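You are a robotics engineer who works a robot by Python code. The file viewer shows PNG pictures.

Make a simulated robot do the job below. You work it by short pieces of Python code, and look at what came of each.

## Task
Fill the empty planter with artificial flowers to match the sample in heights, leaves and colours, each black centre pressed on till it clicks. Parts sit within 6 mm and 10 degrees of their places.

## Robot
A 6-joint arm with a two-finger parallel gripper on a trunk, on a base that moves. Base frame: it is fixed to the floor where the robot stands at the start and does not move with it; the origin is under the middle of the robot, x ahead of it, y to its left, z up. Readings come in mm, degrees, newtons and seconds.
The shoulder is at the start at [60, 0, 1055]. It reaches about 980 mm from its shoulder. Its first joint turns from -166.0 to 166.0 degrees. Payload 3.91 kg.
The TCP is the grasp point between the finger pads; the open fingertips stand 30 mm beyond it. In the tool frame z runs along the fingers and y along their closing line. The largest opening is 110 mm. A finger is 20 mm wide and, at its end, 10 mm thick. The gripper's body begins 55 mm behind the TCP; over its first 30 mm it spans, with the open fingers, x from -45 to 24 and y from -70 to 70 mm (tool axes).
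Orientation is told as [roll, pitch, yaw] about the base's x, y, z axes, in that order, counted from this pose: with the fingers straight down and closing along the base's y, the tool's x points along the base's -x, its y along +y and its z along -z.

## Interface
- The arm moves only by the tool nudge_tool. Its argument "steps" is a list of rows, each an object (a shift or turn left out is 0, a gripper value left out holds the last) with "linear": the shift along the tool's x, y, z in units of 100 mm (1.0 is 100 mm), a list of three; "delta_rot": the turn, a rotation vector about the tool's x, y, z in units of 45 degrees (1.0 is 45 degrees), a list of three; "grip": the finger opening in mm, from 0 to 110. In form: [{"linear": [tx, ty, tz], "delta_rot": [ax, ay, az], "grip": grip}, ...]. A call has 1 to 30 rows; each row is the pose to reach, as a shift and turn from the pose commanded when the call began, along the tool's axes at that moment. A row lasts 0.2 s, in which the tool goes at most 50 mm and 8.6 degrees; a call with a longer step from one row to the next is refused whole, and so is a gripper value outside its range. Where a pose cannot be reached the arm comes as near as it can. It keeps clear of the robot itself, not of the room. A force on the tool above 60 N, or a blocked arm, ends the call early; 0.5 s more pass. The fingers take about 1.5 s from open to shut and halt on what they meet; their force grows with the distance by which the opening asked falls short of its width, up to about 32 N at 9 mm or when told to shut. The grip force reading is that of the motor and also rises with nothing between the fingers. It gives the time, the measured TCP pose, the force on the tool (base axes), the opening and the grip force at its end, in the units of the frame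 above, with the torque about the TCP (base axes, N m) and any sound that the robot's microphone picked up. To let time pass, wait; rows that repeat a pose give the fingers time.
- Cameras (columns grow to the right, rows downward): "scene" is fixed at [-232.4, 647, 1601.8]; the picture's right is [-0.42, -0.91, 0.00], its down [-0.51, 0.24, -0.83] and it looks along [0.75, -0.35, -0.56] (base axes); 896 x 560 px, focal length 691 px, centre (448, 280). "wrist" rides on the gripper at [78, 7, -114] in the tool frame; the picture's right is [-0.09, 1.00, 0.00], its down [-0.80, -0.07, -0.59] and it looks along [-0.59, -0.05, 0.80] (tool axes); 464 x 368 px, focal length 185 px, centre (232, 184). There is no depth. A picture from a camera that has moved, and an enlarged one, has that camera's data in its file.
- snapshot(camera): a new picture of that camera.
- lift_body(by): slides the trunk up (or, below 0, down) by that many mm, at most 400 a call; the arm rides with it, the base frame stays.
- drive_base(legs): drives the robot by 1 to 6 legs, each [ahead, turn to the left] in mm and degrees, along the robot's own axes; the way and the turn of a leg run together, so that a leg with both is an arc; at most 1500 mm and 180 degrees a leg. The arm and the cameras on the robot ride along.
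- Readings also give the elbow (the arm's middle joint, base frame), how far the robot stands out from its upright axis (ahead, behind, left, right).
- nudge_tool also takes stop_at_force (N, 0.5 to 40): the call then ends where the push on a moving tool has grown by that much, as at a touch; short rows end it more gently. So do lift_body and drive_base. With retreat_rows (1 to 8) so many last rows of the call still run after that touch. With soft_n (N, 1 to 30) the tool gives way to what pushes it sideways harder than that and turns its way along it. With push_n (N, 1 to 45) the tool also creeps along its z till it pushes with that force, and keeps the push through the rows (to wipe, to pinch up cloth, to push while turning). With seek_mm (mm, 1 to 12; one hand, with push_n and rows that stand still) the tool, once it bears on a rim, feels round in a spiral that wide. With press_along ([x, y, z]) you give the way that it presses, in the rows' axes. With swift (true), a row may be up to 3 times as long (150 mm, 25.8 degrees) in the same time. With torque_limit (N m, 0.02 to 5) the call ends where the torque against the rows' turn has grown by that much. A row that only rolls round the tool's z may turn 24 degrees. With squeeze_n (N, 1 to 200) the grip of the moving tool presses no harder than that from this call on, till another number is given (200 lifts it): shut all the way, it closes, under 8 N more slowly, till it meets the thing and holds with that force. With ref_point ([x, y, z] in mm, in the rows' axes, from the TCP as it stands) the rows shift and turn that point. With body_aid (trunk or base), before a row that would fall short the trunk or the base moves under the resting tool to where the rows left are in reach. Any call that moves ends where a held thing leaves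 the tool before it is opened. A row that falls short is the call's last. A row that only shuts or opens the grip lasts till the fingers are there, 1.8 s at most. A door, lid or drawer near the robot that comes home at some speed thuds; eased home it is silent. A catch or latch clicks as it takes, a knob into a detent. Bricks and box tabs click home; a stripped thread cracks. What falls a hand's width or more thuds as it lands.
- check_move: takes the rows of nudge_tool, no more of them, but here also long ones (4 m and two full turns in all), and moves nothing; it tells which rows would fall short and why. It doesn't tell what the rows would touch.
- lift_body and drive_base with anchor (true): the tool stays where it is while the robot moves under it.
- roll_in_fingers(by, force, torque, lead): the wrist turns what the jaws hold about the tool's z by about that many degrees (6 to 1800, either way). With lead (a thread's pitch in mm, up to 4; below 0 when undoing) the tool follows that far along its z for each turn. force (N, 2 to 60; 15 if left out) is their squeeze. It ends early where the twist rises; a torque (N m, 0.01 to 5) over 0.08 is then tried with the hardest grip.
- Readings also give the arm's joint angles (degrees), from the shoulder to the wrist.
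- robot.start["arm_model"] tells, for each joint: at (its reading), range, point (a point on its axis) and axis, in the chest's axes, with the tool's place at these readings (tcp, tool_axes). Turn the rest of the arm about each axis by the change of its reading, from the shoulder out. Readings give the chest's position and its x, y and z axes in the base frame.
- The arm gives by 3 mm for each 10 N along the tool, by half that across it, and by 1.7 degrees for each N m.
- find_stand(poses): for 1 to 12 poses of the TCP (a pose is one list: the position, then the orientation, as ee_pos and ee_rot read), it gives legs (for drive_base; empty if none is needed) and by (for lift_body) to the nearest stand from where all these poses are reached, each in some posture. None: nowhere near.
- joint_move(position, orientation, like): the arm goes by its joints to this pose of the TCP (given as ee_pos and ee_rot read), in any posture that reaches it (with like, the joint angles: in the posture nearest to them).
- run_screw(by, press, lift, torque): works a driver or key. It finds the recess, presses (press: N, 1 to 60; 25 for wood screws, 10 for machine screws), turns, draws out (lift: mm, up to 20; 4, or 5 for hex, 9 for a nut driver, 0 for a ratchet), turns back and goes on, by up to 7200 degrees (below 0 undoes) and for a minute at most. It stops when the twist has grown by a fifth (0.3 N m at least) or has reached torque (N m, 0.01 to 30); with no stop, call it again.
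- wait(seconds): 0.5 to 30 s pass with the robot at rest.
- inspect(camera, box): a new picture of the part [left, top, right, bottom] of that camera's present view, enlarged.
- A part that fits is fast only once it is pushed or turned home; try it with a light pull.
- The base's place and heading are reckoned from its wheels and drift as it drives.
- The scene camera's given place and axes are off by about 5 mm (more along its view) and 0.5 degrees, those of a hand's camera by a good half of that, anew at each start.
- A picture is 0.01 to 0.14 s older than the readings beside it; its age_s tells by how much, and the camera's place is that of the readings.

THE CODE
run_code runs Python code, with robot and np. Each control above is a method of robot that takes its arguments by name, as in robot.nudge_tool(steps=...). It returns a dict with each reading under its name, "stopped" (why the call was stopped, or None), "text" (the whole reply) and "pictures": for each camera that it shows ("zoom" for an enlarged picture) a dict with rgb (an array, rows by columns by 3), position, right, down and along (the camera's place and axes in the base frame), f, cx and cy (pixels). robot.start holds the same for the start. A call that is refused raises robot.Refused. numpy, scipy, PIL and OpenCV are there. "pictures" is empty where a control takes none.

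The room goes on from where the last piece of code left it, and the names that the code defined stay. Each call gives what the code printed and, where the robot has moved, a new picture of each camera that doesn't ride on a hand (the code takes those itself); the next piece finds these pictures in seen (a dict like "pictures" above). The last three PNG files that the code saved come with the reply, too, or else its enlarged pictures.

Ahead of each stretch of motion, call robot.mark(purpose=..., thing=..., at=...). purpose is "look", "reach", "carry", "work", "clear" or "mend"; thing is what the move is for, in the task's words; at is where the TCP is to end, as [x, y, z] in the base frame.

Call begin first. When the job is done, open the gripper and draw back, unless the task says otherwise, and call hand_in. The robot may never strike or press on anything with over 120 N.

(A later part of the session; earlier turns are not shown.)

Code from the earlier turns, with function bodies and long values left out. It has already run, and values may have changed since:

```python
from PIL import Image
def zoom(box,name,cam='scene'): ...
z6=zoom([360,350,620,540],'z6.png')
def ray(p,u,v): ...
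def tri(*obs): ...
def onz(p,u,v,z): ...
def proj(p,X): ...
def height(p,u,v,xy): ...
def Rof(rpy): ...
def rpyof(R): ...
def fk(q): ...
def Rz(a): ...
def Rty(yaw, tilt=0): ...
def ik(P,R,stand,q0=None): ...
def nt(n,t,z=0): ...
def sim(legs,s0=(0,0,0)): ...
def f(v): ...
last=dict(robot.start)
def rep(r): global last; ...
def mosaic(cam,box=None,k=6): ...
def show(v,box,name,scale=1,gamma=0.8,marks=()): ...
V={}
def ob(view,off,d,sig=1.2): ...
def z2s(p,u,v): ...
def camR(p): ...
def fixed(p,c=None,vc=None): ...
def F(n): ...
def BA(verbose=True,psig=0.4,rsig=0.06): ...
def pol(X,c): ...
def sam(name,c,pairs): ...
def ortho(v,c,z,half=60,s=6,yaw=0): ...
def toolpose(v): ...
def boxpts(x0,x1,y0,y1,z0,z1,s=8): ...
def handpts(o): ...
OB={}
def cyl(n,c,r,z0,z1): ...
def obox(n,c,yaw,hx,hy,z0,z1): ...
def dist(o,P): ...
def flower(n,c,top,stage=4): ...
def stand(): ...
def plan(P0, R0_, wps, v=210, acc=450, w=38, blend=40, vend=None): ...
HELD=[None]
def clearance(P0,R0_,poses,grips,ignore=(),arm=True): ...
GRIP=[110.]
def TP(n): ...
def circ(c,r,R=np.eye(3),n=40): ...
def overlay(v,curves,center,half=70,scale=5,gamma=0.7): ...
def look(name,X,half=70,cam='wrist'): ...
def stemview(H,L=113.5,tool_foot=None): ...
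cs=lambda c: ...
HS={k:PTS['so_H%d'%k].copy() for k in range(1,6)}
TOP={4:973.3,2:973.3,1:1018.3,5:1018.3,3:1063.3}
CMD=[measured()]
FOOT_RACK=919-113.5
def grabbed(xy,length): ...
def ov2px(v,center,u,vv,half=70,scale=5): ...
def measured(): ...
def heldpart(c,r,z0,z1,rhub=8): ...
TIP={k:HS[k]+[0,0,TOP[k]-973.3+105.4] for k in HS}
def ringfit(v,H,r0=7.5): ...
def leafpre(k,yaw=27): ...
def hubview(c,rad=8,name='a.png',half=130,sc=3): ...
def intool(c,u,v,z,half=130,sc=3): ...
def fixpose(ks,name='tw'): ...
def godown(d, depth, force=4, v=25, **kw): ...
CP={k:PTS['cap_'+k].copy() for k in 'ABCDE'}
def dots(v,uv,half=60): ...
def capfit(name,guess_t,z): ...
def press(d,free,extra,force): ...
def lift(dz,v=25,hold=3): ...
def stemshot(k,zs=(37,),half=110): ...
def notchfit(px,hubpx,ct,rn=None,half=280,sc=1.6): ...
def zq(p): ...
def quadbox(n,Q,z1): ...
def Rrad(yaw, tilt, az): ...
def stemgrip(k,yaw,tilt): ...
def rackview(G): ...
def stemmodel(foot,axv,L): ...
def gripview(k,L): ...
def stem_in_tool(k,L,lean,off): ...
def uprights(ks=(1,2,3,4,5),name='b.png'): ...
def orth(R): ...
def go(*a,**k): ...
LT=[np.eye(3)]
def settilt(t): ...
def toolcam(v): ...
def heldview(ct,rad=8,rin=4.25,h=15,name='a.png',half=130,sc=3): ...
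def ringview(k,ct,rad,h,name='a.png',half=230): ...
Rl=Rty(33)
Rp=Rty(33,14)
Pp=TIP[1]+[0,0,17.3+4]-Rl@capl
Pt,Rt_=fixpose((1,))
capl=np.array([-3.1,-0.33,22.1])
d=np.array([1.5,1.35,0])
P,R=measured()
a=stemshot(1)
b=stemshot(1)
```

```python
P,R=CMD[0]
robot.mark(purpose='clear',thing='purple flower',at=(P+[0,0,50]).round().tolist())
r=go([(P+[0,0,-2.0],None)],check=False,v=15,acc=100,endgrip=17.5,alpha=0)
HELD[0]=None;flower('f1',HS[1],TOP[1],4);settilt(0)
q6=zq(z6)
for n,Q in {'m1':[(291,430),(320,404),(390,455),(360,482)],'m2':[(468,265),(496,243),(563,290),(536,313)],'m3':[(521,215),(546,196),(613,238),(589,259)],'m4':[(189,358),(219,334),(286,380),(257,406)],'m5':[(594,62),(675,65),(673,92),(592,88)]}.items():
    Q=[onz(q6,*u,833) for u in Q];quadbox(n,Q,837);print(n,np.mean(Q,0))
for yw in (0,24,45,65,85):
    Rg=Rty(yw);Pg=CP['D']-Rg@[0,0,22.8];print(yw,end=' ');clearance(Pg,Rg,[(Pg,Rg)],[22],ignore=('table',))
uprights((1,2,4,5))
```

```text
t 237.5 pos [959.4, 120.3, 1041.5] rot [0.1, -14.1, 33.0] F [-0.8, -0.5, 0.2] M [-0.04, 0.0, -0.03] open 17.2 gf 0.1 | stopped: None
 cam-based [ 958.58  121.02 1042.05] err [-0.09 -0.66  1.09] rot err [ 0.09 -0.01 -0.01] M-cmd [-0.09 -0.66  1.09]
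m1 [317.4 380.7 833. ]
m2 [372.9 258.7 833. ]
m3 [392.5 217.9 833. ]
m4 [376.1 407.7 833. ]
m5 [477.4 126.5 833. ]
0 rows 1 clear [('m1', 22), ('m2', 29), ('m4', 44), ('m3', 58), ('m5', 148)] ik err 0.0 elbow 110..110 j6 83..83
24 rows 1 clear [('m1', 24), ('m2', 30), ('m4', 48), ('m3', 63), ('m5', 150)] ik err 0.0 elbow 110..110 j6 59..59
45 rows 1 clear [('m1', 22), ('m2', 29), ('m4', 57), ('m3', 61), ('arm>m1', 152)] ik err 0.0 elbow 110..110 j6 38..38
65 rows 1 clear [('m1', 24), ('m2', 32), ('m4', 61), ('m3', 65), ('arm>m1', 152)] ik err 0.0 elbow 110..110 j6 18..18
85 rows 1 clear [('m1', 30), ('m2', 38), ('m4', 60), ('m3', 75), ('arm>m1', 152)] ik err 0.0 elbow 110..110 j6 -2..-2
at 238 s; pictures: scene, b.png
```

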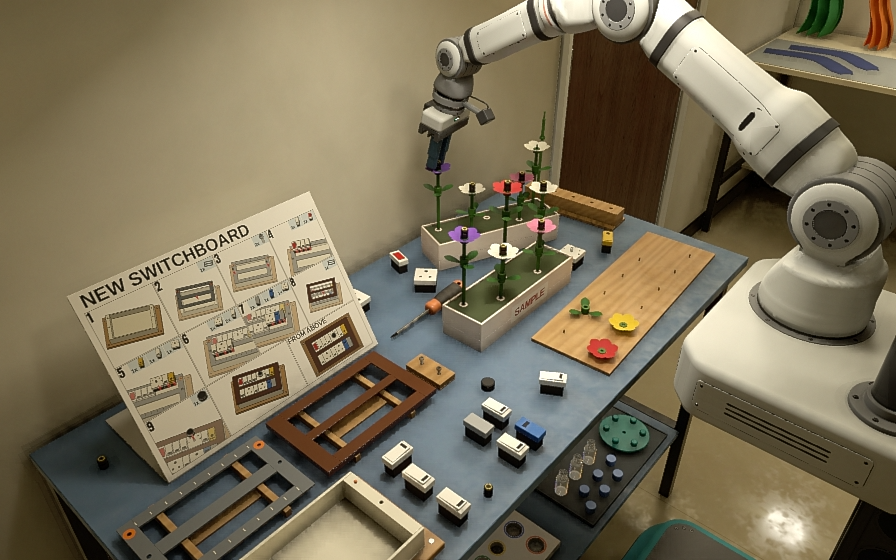

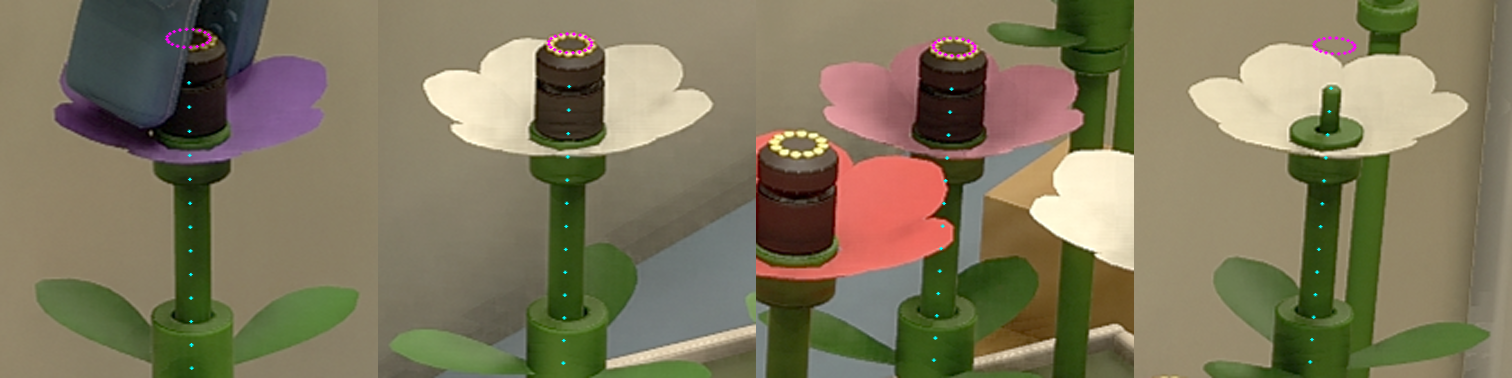

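```python
P,R=CMD[0];capt=np.array([0,-0.35,22.8])
Rg=Rty(50);Pg=CP['D']-Rg@capt
robot.mark(purpose='reach',thing='black centre for the middle-height white flower',at=Pg.round().tolist())
wp=[(P+[0,0,70],None,45),(np.array([640,240,1105]),Rty(42,3),140),(Pg+[0,0,160],Rg,120),(Pg+[0,0,30],Rg)]
r=go(wp,ignore=('f1',),hold=1,alpha=0.15,grip=24,gfrom=4,squeeze_n=200,minclear=15)
w=look('tw',[CP['D']],half=250);P,R=measured();g=R.T@(CP['D']-P);print(g)
Image.fromarray(overlay(w,[circ(CP['D'],4.1)],CP['D'],half=260,scale=1.7)).save('a.png')
ht,rr=capfit('tw',g,g[2])
```

```text
rows 25 clear [('m1', 27), ('m2', 35), ('table', 42), ('s_purple:cap', 53), ('s_purple:tip', 53)] ik err 0.0 elbow 63..115 j6 -14..33
t 242.8 pos [333.3, 319.9, 866.6] rot [0.2, -0.2, 49.9] F [-0.6, 0.3, -0.2] M [-0.01, 0.02, 0.0] open 24.0 gf 0.1 | stopped: None
 cam-based [333.02 320.08 866.96] err [0.34 0.94 1.12] rot err [ 0.18 -0.01 -0.16] M-cmd [0.29 0.8  0.95]
[ 1.1 -0.8 53.9]
dots 12 centre [0.47, -0.32] r 4.049 res 0.03
at 243 s; pictures: scene, a.png
```

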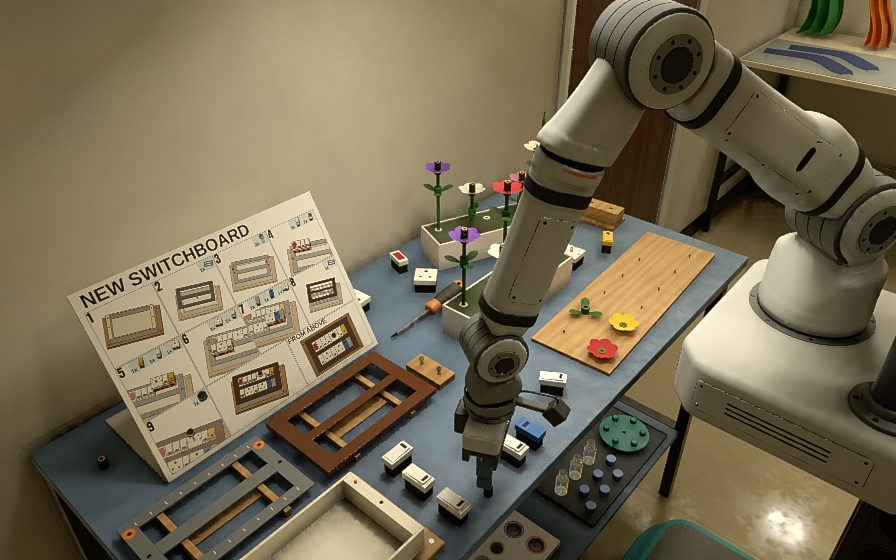

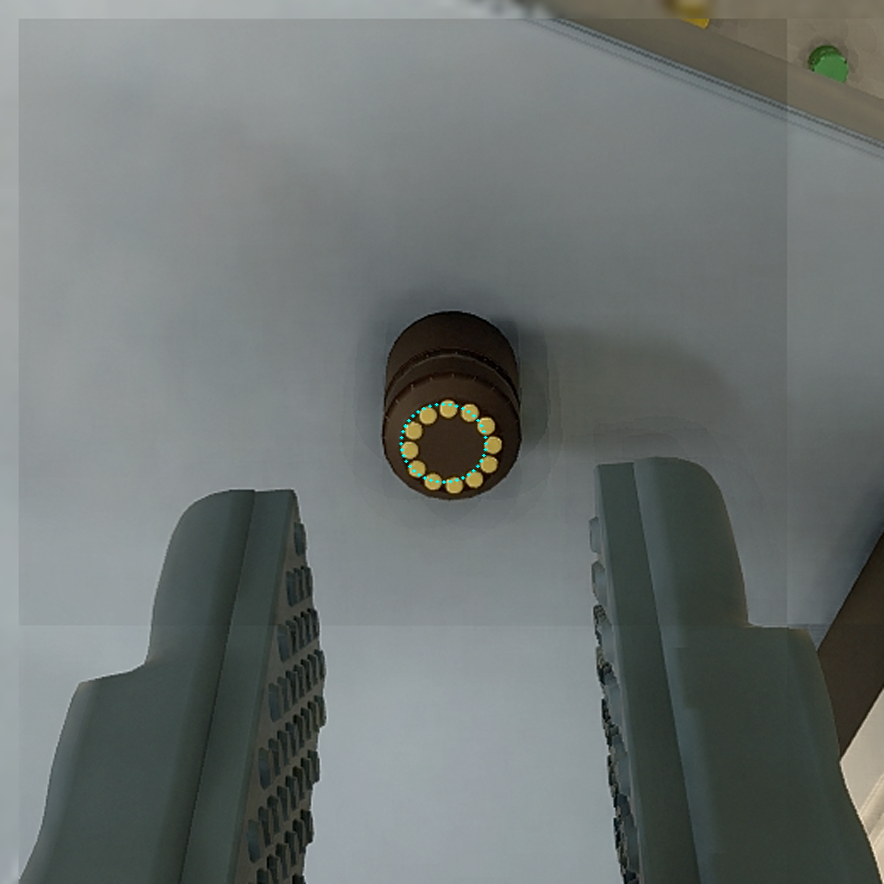

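```python
P,R=CMD[0];CMD[0]=(P+[0,0,0.9],R);P,R=CMD[0];dd=R@(ht-capt)
r=go([(P+dd,None)],check=False,v=70,acc=250,hold=1,endgrip=0,squeeze_n=12,alpha=0.1)
heldview(capt,6.8,4.1,17.3);ct,rr=capfit('tw',capt,22.8);print(measured()[0][2]-CP['D'][2])
```

```text
t 245.7 pos [331.6, 319.3, 834.5] rot [0.2, -0.1, 49.9] F [-0.7, -0.4, 0.2] M [-0.01, -0.02, 0.0] open 12.9 gf 10.1 | stopped: None
 cam-based [332.67 319.46 834.64] err [ 0.26  0.5  -1.15] rot err [ 0.14  0.02 -0.12] M-cmd [ 0.23  0.45 -1.04]
  ['mean force: [-0.17, -0.02, -0.09]']
dots 12 centre [-1.23, -0.31] r 4.094 res 0.04
21.59976401752317
at 246 s; pictures: scene, a.png
```

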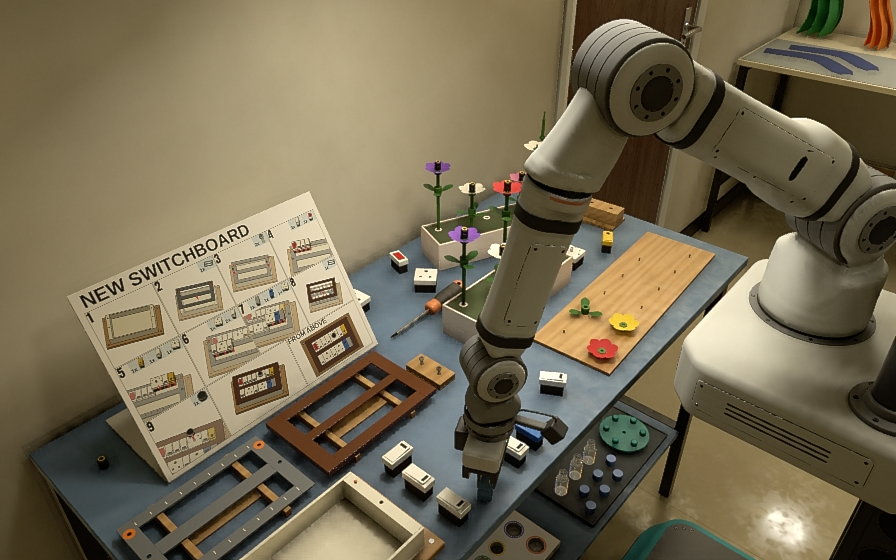

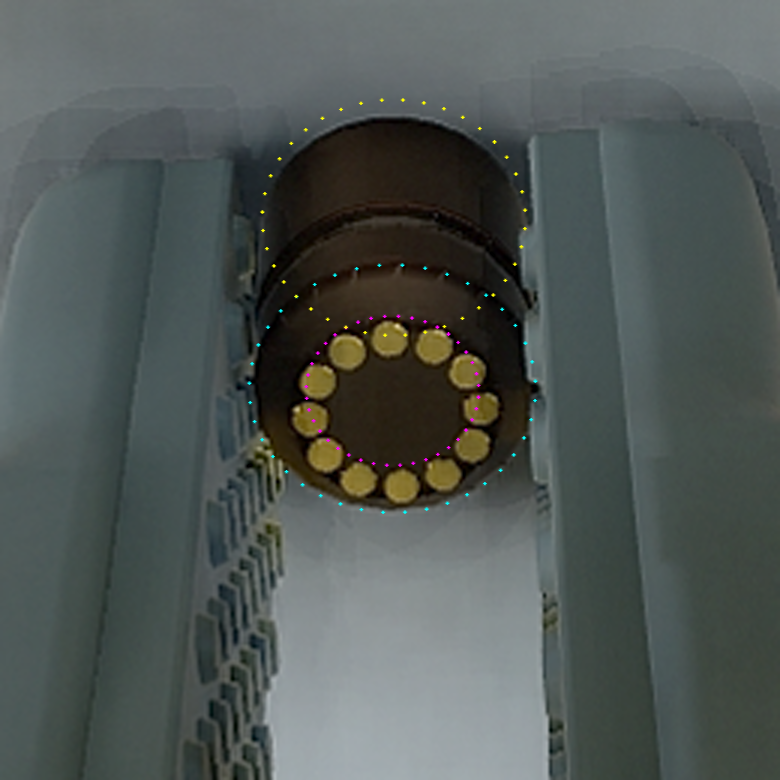

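```python
capt,rr=capfit('tw',capt,21.7);HELD[0]=heldpart(capt,7,0,17.3,7)
CMD[0]=(CMD[0][0]-[0,0,0.9],CMD[0][1]);P=CMD[0][0]
Rp=Rty(25);Pp=TIP[5]+[0,0,17.3+4]-Rp@capt
robot.mark(purpose='carry',thing='black centre onto the middle-height white flower',at=(HS[5]+[0,0,159.3]-Rp@capt).round().tolist())
wp=[(P+[0,0,130],None,90),(np.array([620,70,1140]),Rty(35),130),(np.array([850,-70,1135]),Rp,70),(Pp+[0,0,50],Rp,38),(Pp,Rp)]
r=go(wp,ignore=('table','f5'),minclear=15,hold=1,alpha=0.1)
bot=ringview(5,capt,6.8,17.3)
Pt,Rt_=fixpose((5,));d=(TIP[5]-(Pt+Rt_@(capt+[0,0,17.3])))*[1,1,0];print('correction',np.round(d,2),'cmd',np.round(CMD[0][0]-Pt,2))
```

```text
dots 12 centre [-0.57, -0.24] r 4.061 res 0.04
rows 28 clear [('m1', 26), ('m2', 34), ('s_red:blossom', 58), ('m4', 60), ('f4:blossom', 61)] ik err 0.0 elbow 60..127 j6 -22..33
t 251.5 pos [971.5, -115.4, 1051.9] rot [-0.1, 0.0, 25.3] F [0.2, 0.3, -1.2] M [0.01, -0.02, 0.01] open 12.9 gf 10.0 | stopped: None
 cam-based [ 971.81 -115.77 1052.46] err [0.62 1.38 0.23] rot err [-0.15 -0.01  0.31] M-cmd [0.56 1.25 0.21]
bottom - tip [0.6 1.3 4.2]
[([-0.76, -0.29], 45)]
correction [-1.6 -1.3 -0. ] cmd [-1.6 -1.2 -0.2]
at 252 s; pictures: scene, a.png
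```

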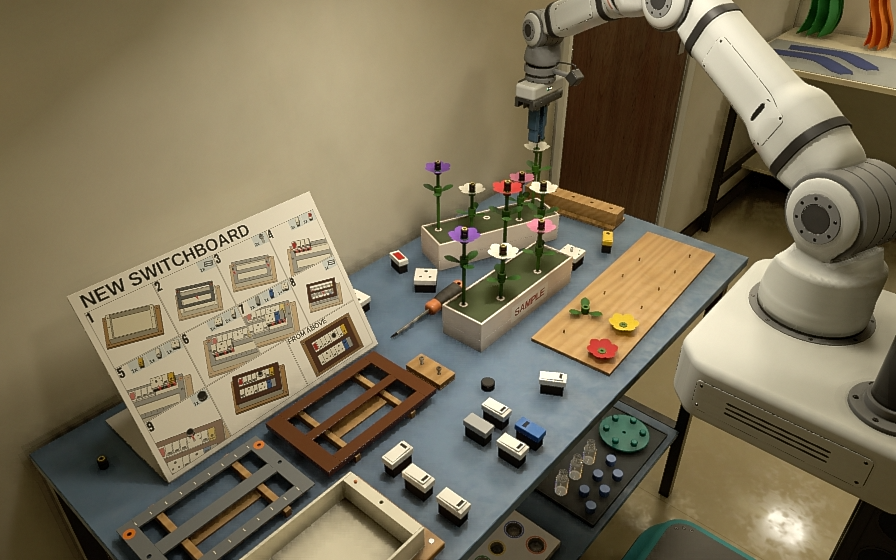

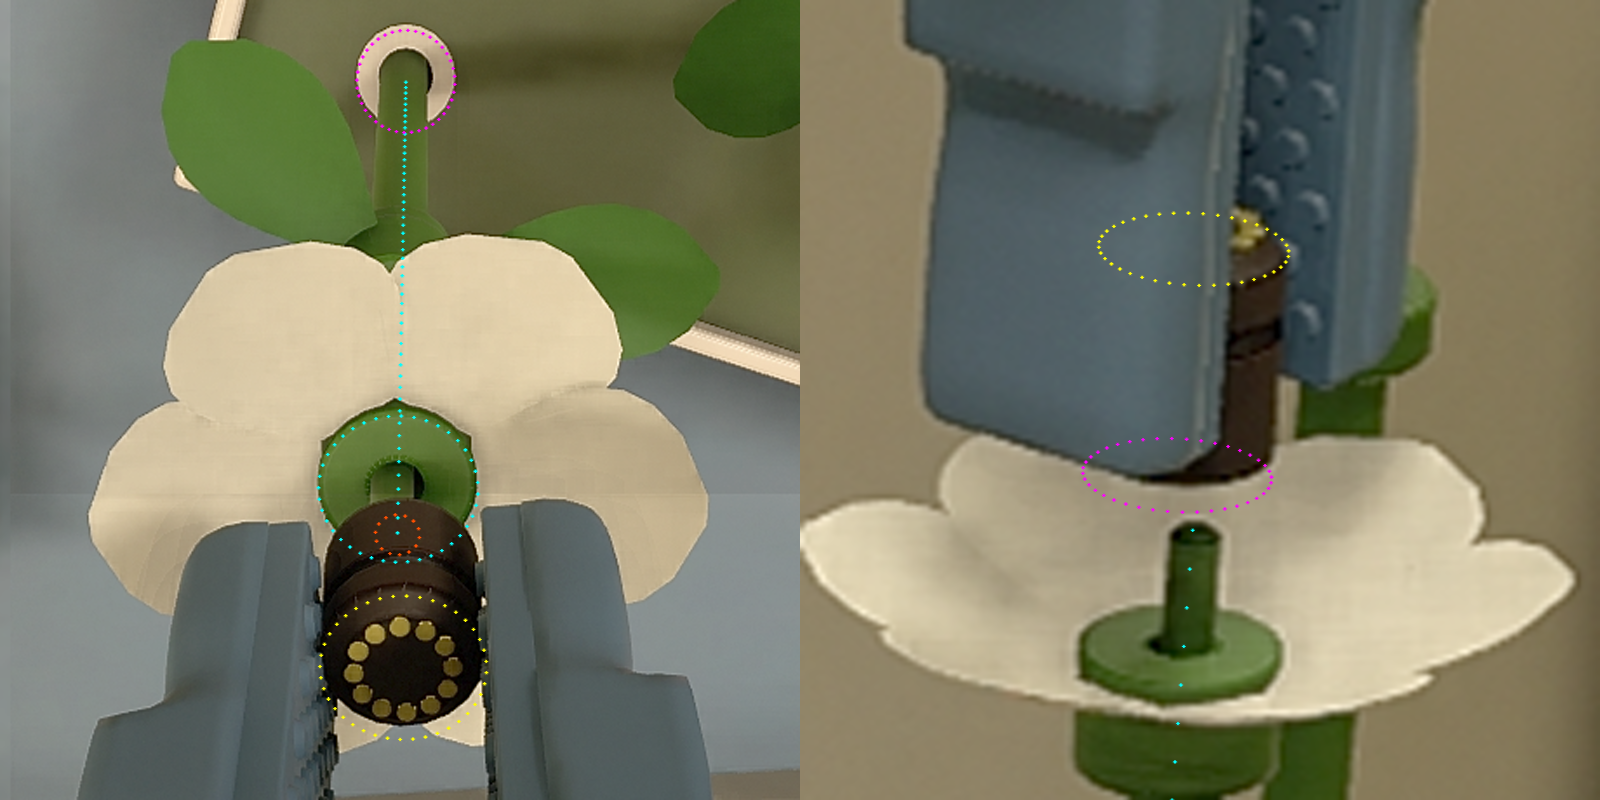

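```python
d=np.array([-0.95,-1.35,0]);CMD[0]=(np.r_[(TIP[5]-d-Rp@(capt+[0,0,17.3]))[:2],CMD[0][0][2]+1.5],CMD[0][1])
robot.mark(purpose='work',thing='black centre of the middle-height white flower, pressed on till it clicks',at=(HS[5]+[0,0,159.3]-Rp@capt).round().tolist())
r=godown(d,18.5,force=4,v=15)
P,R=measured();print('cap top above soil',P+R@capt-HS[5])
bot=ringview(5,capt,6.8,17.3)
```

```text
t 253.6 pos [970.5, -117.7, 1037.2] rot [-0.1, 0.0, 25.3] F [0.0, -0.6, 1.4] M [0.01, 0.01, 0.02] open 12.9 gf 9.5 | stopped: stopped in row 7: the force on the tool changed by as much as was asked; the commanded pose now lies on the row's line, as far along as the tool got
 cam-based [ 970.28 -118.17 1038.69] err [-0.91 -1.01  3.43] rot err [-0.19 -0.02  0.26] M-cmd [0. 0. 0.]
  ['heard: snap', "stopped in row 7: the force on the tool changed by as much as was asked; the commanded pose now lies on the row's line, as far along as the tool got"]
cap top above soil [ -0.9  -1.1 158.2]
bottom - tip [-0.9 -1.1 -9.5]
at 254 s; pictures: scene, a.png
```

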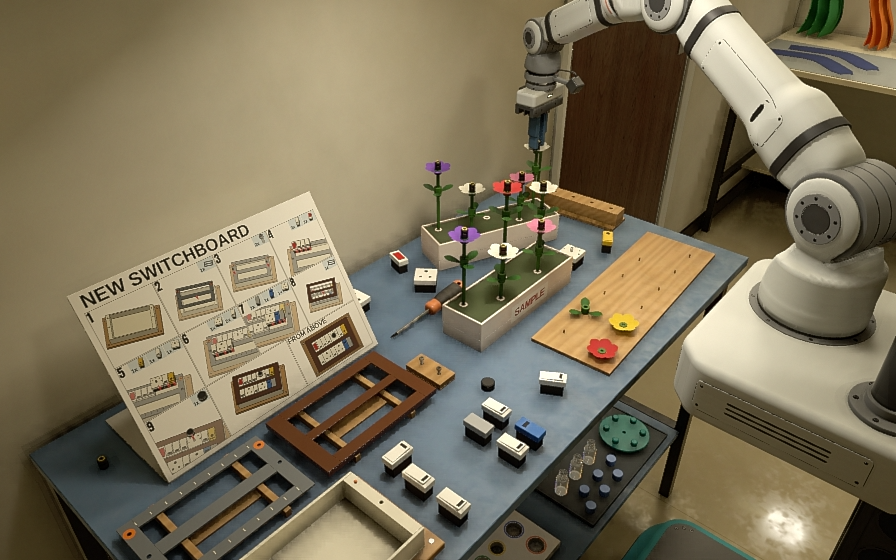

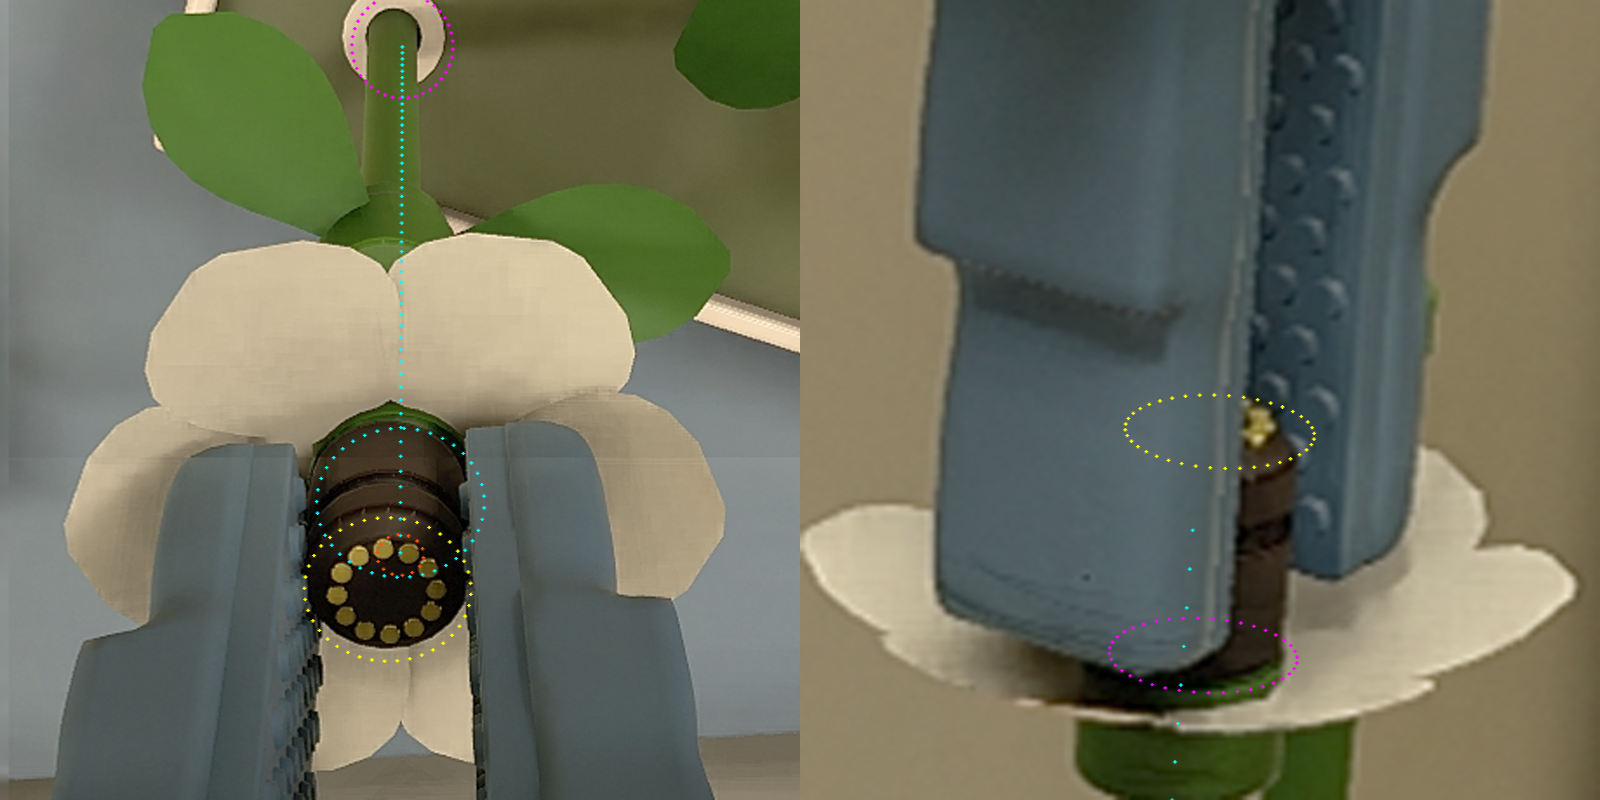

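```python
robot.mark(purpose='work',thing='black centre of the middle-height white flower, light pull to check',at=(HS[5]+[0,0,162.3]-Rp@capt).round().tolist())
a=stemshot(5)
r=lift(3.3,v=10,hold=2)
b=stemshot(5);Image.fromarray(np.hstack([a,b])).save('a.png')
```

```text
t 254.6 pos [969.8, -117.2, 1041.1] rot [-0.1, 0.0, 25.3] F [-1.0, 0.3, -0.3] M [-0.02, -0.04, 0.01] open 12.9 gf 9.6 | stopped: None
 cmd z 1041.57 ['mean force: [0.16, 0.01, -0.3]']
at 255 s; pictures: scene, a.png
```

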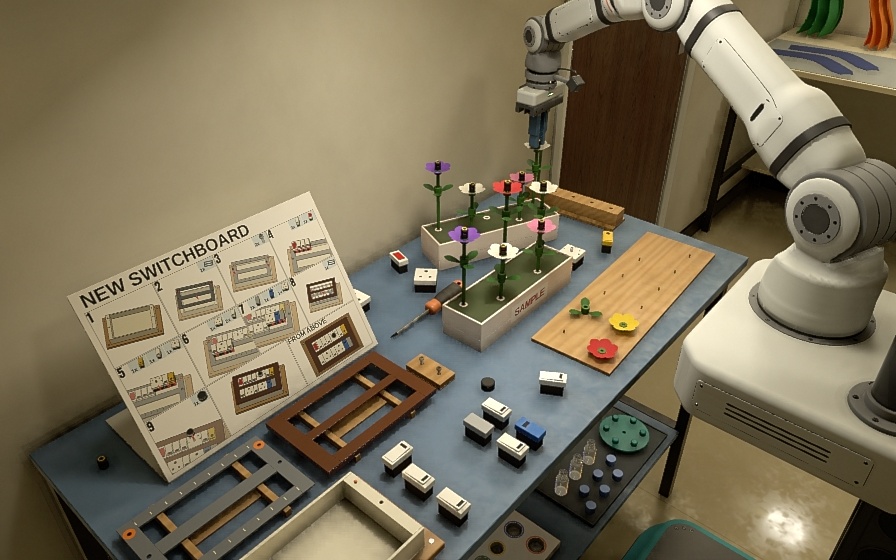

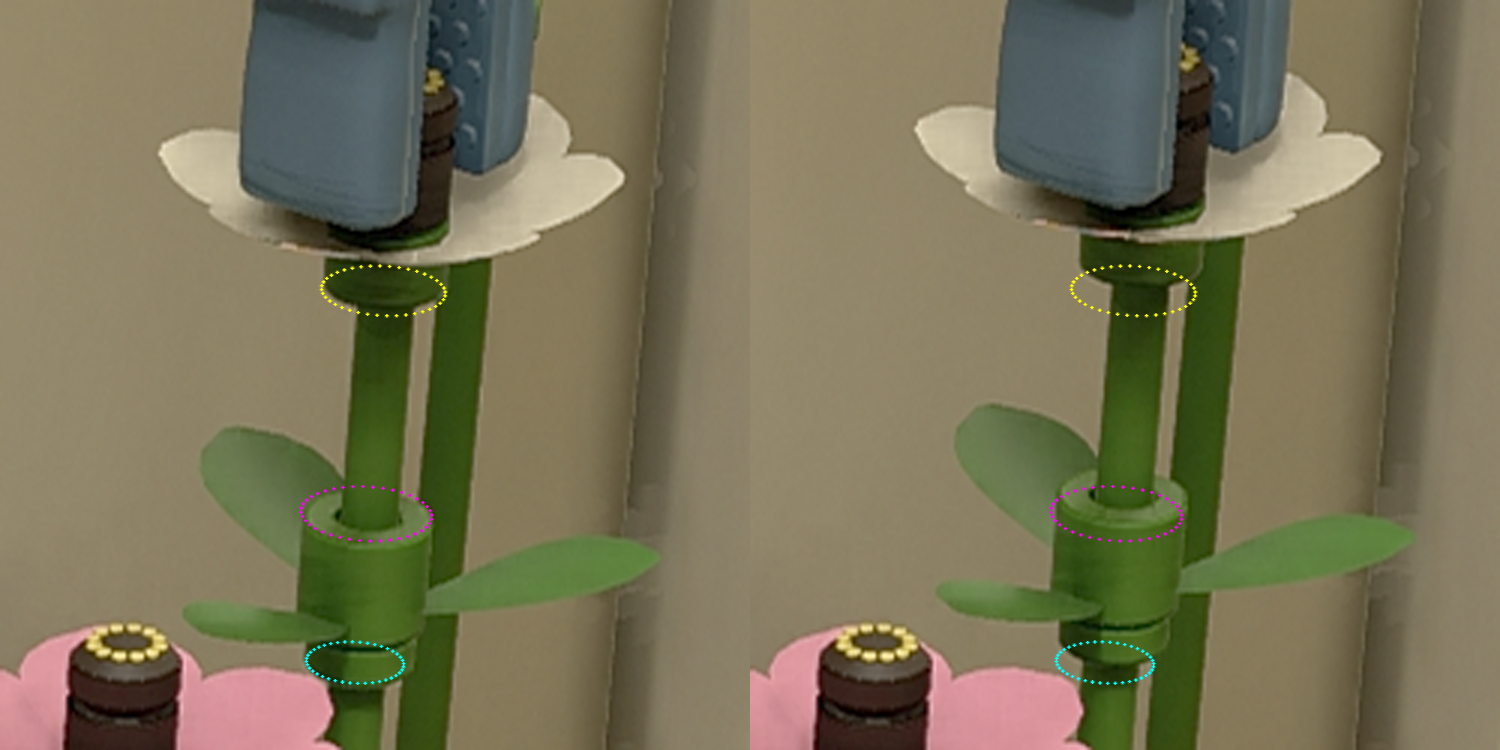

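```python
P,R=CMD[0]
robot.mark(purpose='clear',thing='middle-height white flower',at=(P+[0,0,50]).round().tolist())
r=go([(P+[0.3,0.3,-2.6],None)],check=False,v=15,acc=100,endgrip=17.5,alpha=0)
HELD[0]=None;flower('f5',HS[5],TOP[5],4);P,R=CMD[0]
G,Pg,Rg=stemgrip(1,8,26);Pg=Pg+[0,0,2]
robot.mark(purpose='reach',thing='tall stem in the rack',at=Pg.round().tolist())
wp=[(P+[0,0,55],None,30),(Pg+[-38,-6,78],Rg,40),(Pg,Rg)]
go(wp,ignore=('f5',),dry=True)
r=go(wp,ignore=('S1','f5'),v=170,acc=380,hold=1,alpha=0.15,grip=24,gfrom=3,squeeze_n=200)
rackview(G);uprights((1,2,4,5))
```

```text
t 255.6 pos [971.0, -117.0, 1039.2] rot [-0.1, 0.0, 25.3] F [-0.4, -0.6, -1.0] M [0.02, -0.02, -0.03] open 18.2 gf 0.1 | stopped: None
 cam-based [ 970.89 -116.73 1039.22] err [-0.6   0.12  0.26] rot err [-0.16 -0.08  0.23] M-cmd [-0.6   0.12  0.26]
rows 12 clear [('S1', 4), ('f4:blossom', 53), ('f4:cap', 59), ('f4:tip', 62), ('f4:stem', 78)] ik err 0.0 elbow 50..62 j6 -22..-18
rows 13 clear [('f4:blossom', 52), ('f4:cap', 59), ('f4:tip', 62), ('f4:stem', 77), ('wall', 93)] ik err 0.0 elbow 50..62 j6 -22..-18
t 258.5 pos [1090.1, -207.7, 1008.5] rot [0.0, -26.3, 8.0] F [0.1, -0.6, 0.7] M [0.0, 0.02, 0.01] open 23.7 gf 0.1 | stopped: None
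 cam-based [1090.47 -207.61 1009.32] err [-0.41 -0.13  0.84] rot err [ 0.02 -0.29  0.04] M-cmd [-0.34 -0.11  0.71]
stem in tool [ 1.   0.1 17.7]
at 259 s; pictures: scene, a.png, b.png
```

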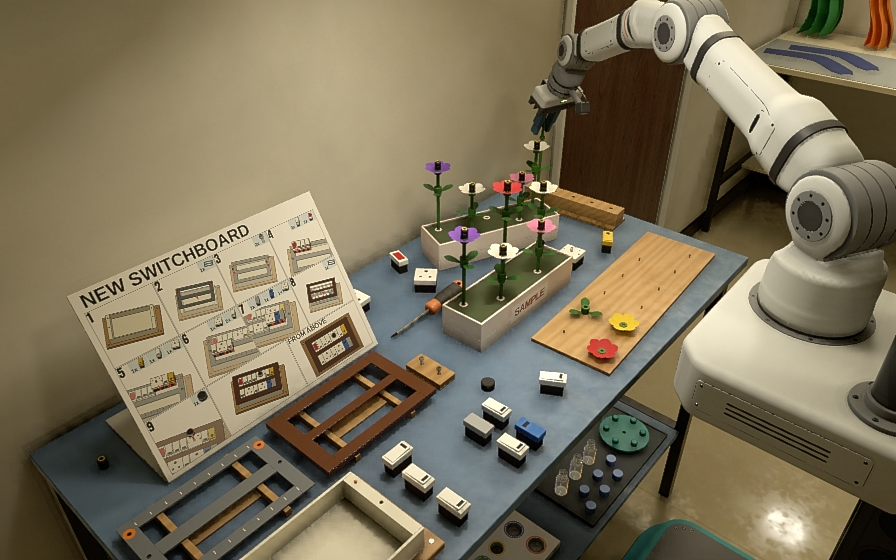

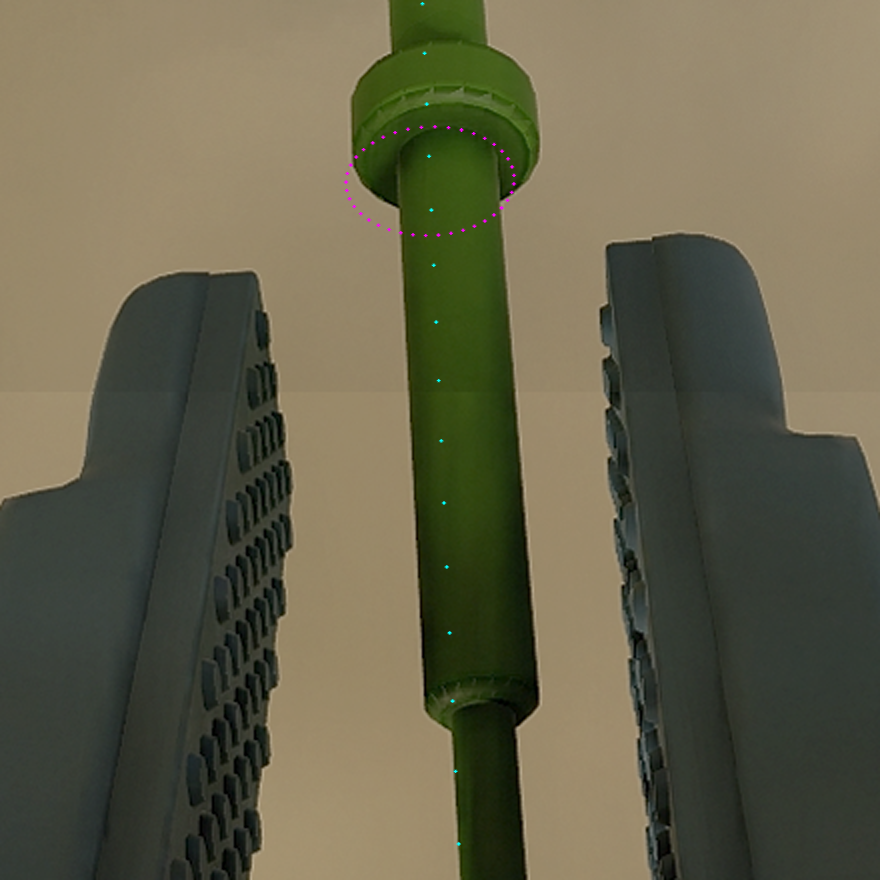

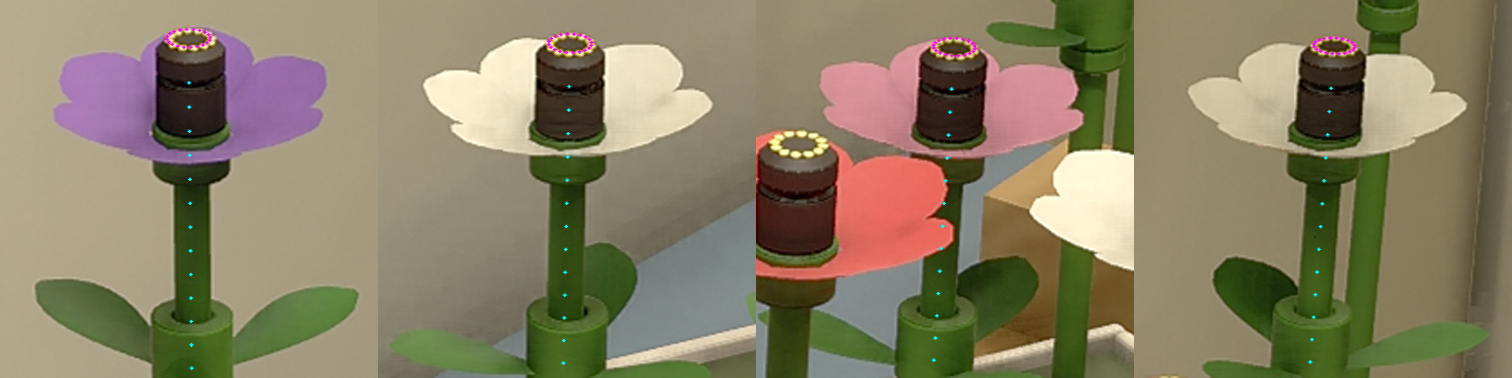

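```python
print(FOOT_RACK, GRIP, last['ee_pos'], last['ee_rot'])
c=gripview(1,227)
```

```text
805.5 [24] [1090.1, -207.7, 1008.5] [0.0, -26.3, 8.0]
at 259 s; pictures: a.png
```

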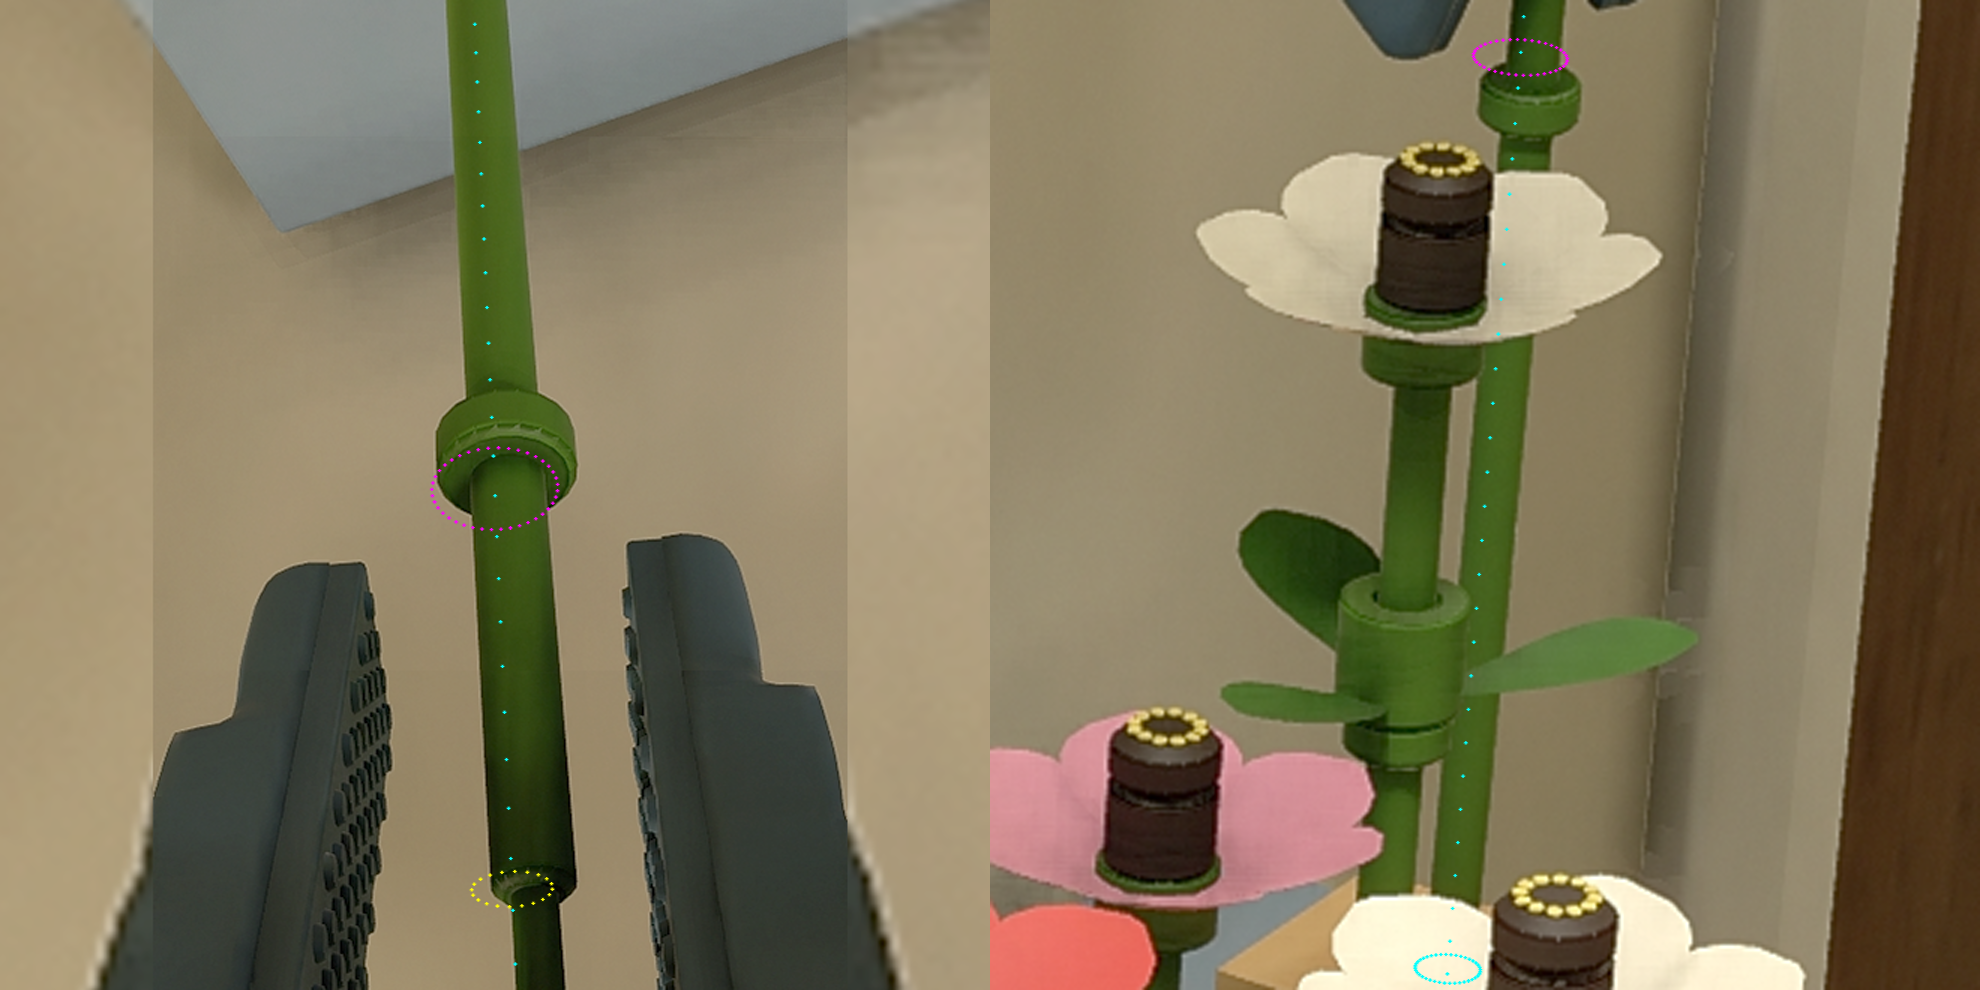

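```python
r=go([],endgrip=0)
c=gripview(1,227)
```

```text
t 259.3 pos [1090.0, -208.3, 1008.3] rot [0.0, -26.3, 8.0] F [0.6, -0.3, 0.0] M [-0.01, -0.02, 0.01] open 6.3 gf 32.0 | stopped: None
 cam-based [1089.94 -208.33 1008.29] err [-0.88 -0.82 -0.31] rot err [-0.1  -0.19  0.03] M-cmd [-0.88 -0.82 -0.31]
  ['mean force: [0.2, 0.01, 0.17]']
at 259 s; pictures: scene, a.png
```

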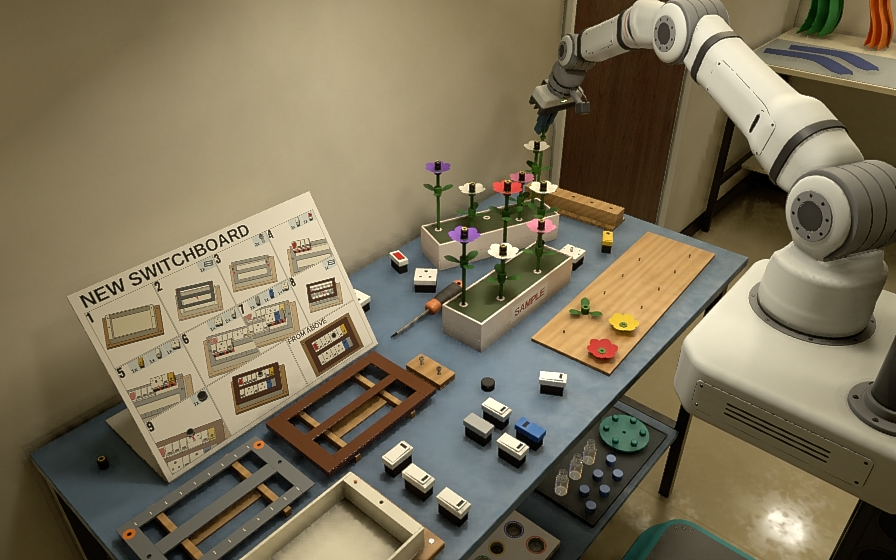

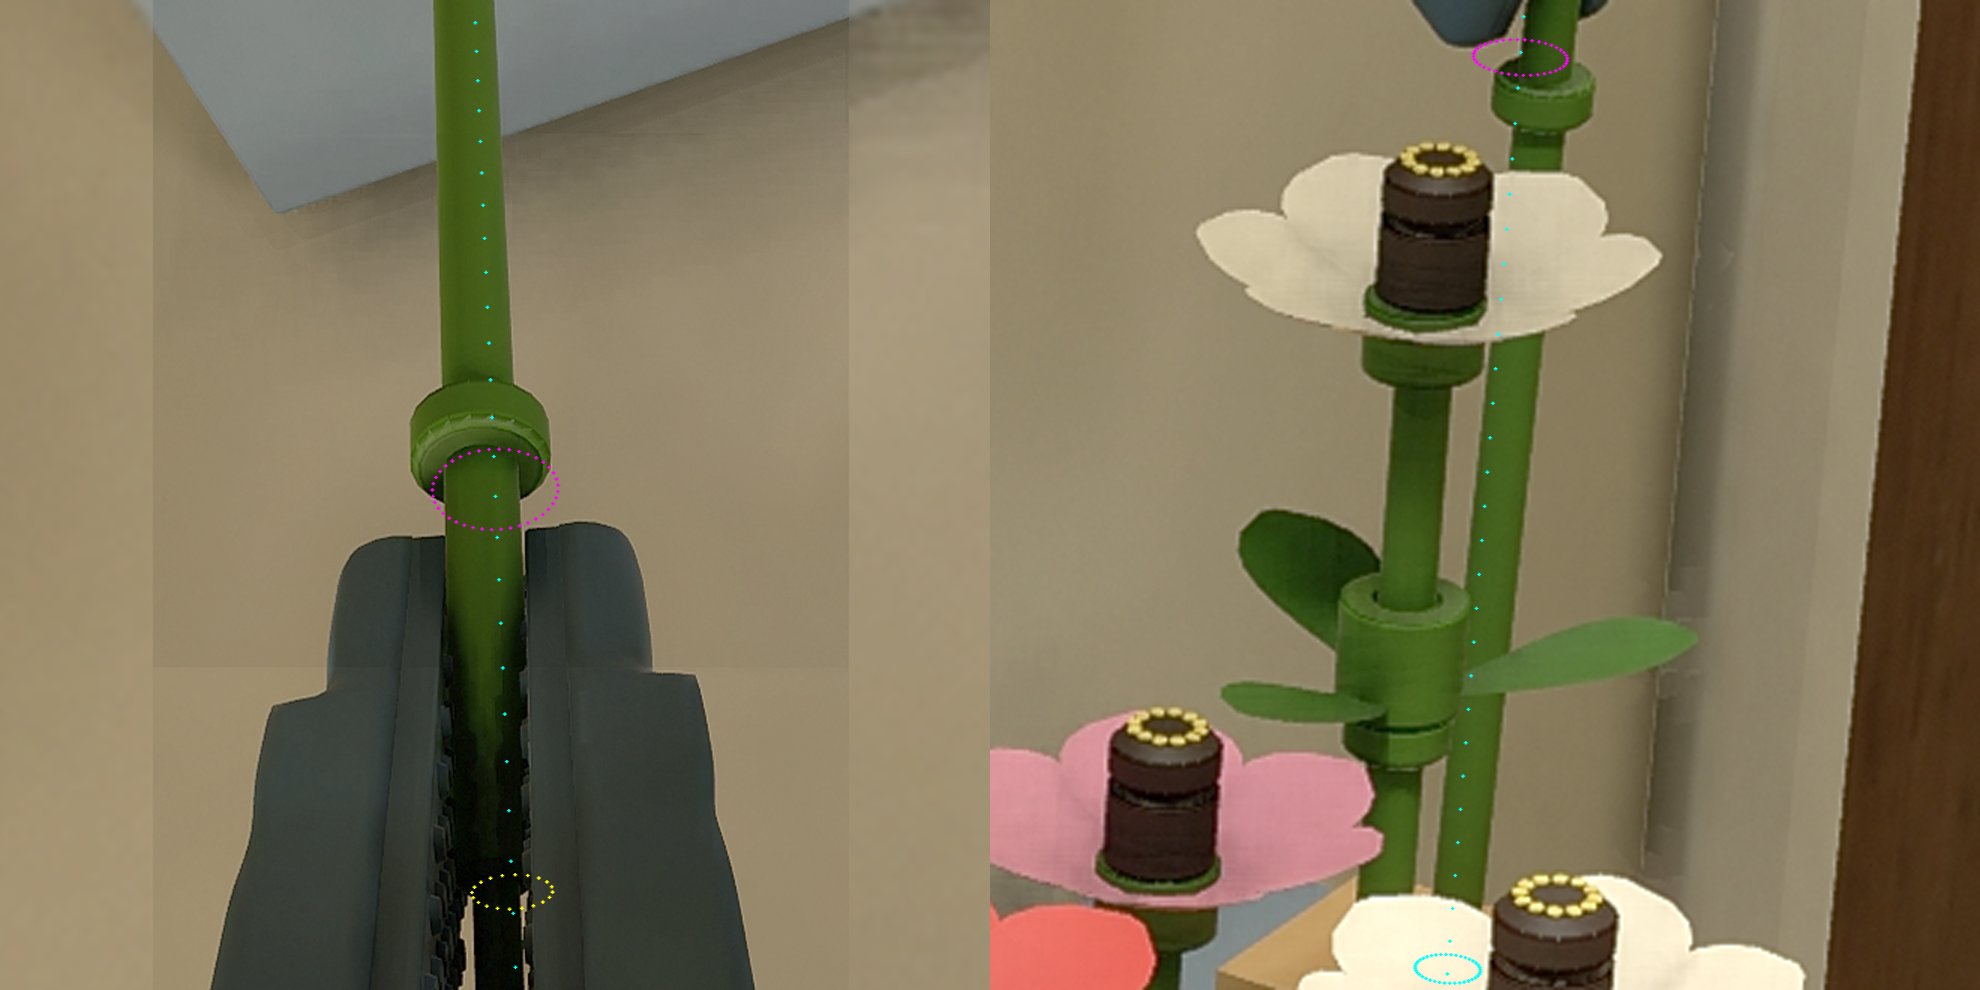

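```python
ft,ax,tl=stem_in_tool(1,227,1.75,-0.45);print(ft,ax,tl)
tc=toolcam(V['tw']);cv=stemmodel(ft,ax,227)
Image.fromarray(overlay(tc,cv,ft+ax*165,half=330,scale=1.6)).save('a.png')
del OB['S1']
for yaw in (8,13,20):
    Rp=Rty(yaw,tl);Pp=HS[3]+[0,0,5]-Rp@ft;P0,R0_=CMD[0]
    print(yaw,Pp)
    go([(P0+[0,0,45],None,15),(np.r_[P0[:2]+[-15,25],P0[2]+105],None),(np.r_[1030,-60,P0[2]+112],Rp),(Pp+[12,0,40],Rp,25),(Pp,Rp)],ignore=('rack','table','planter'),dry=True)
```

```text
[ 82.3  -0.2 185.5] [-0.4  0.  -0.9] 24.463785626501885
8 [ 964.8    3.  1066.7]
rows 12 clear [('f4:leaf', 35), ('f2:leaf', 35), ('f5:leaf', 39), ('f4:blossom', 43), ('f2:blossom', 43)] ik err 0.0 elbow 49..82 j6 -18..10
13 [ 964.8    2.9 1066.7]
rows 12 clear [('f4:leaf', 35), ('f2:leaf', 35), ('f5:leaf', 39), ('f4:blossom', 43), ('f2:blossom', 43)] ik err 0.0 elbow 49..83 j6 -18..0
20 [ 964.8    2.7 1066.7]
rows 12 clear [('f4:leaf', 35), ('f2:leaf', 35), ('f5:leaf', 40), ('f4:blossom', 43), ('f2:blossom', 43)] ik err 0.0 elbow 49..82 j6 -18..-12
at 259 s; pictures: a.png
```

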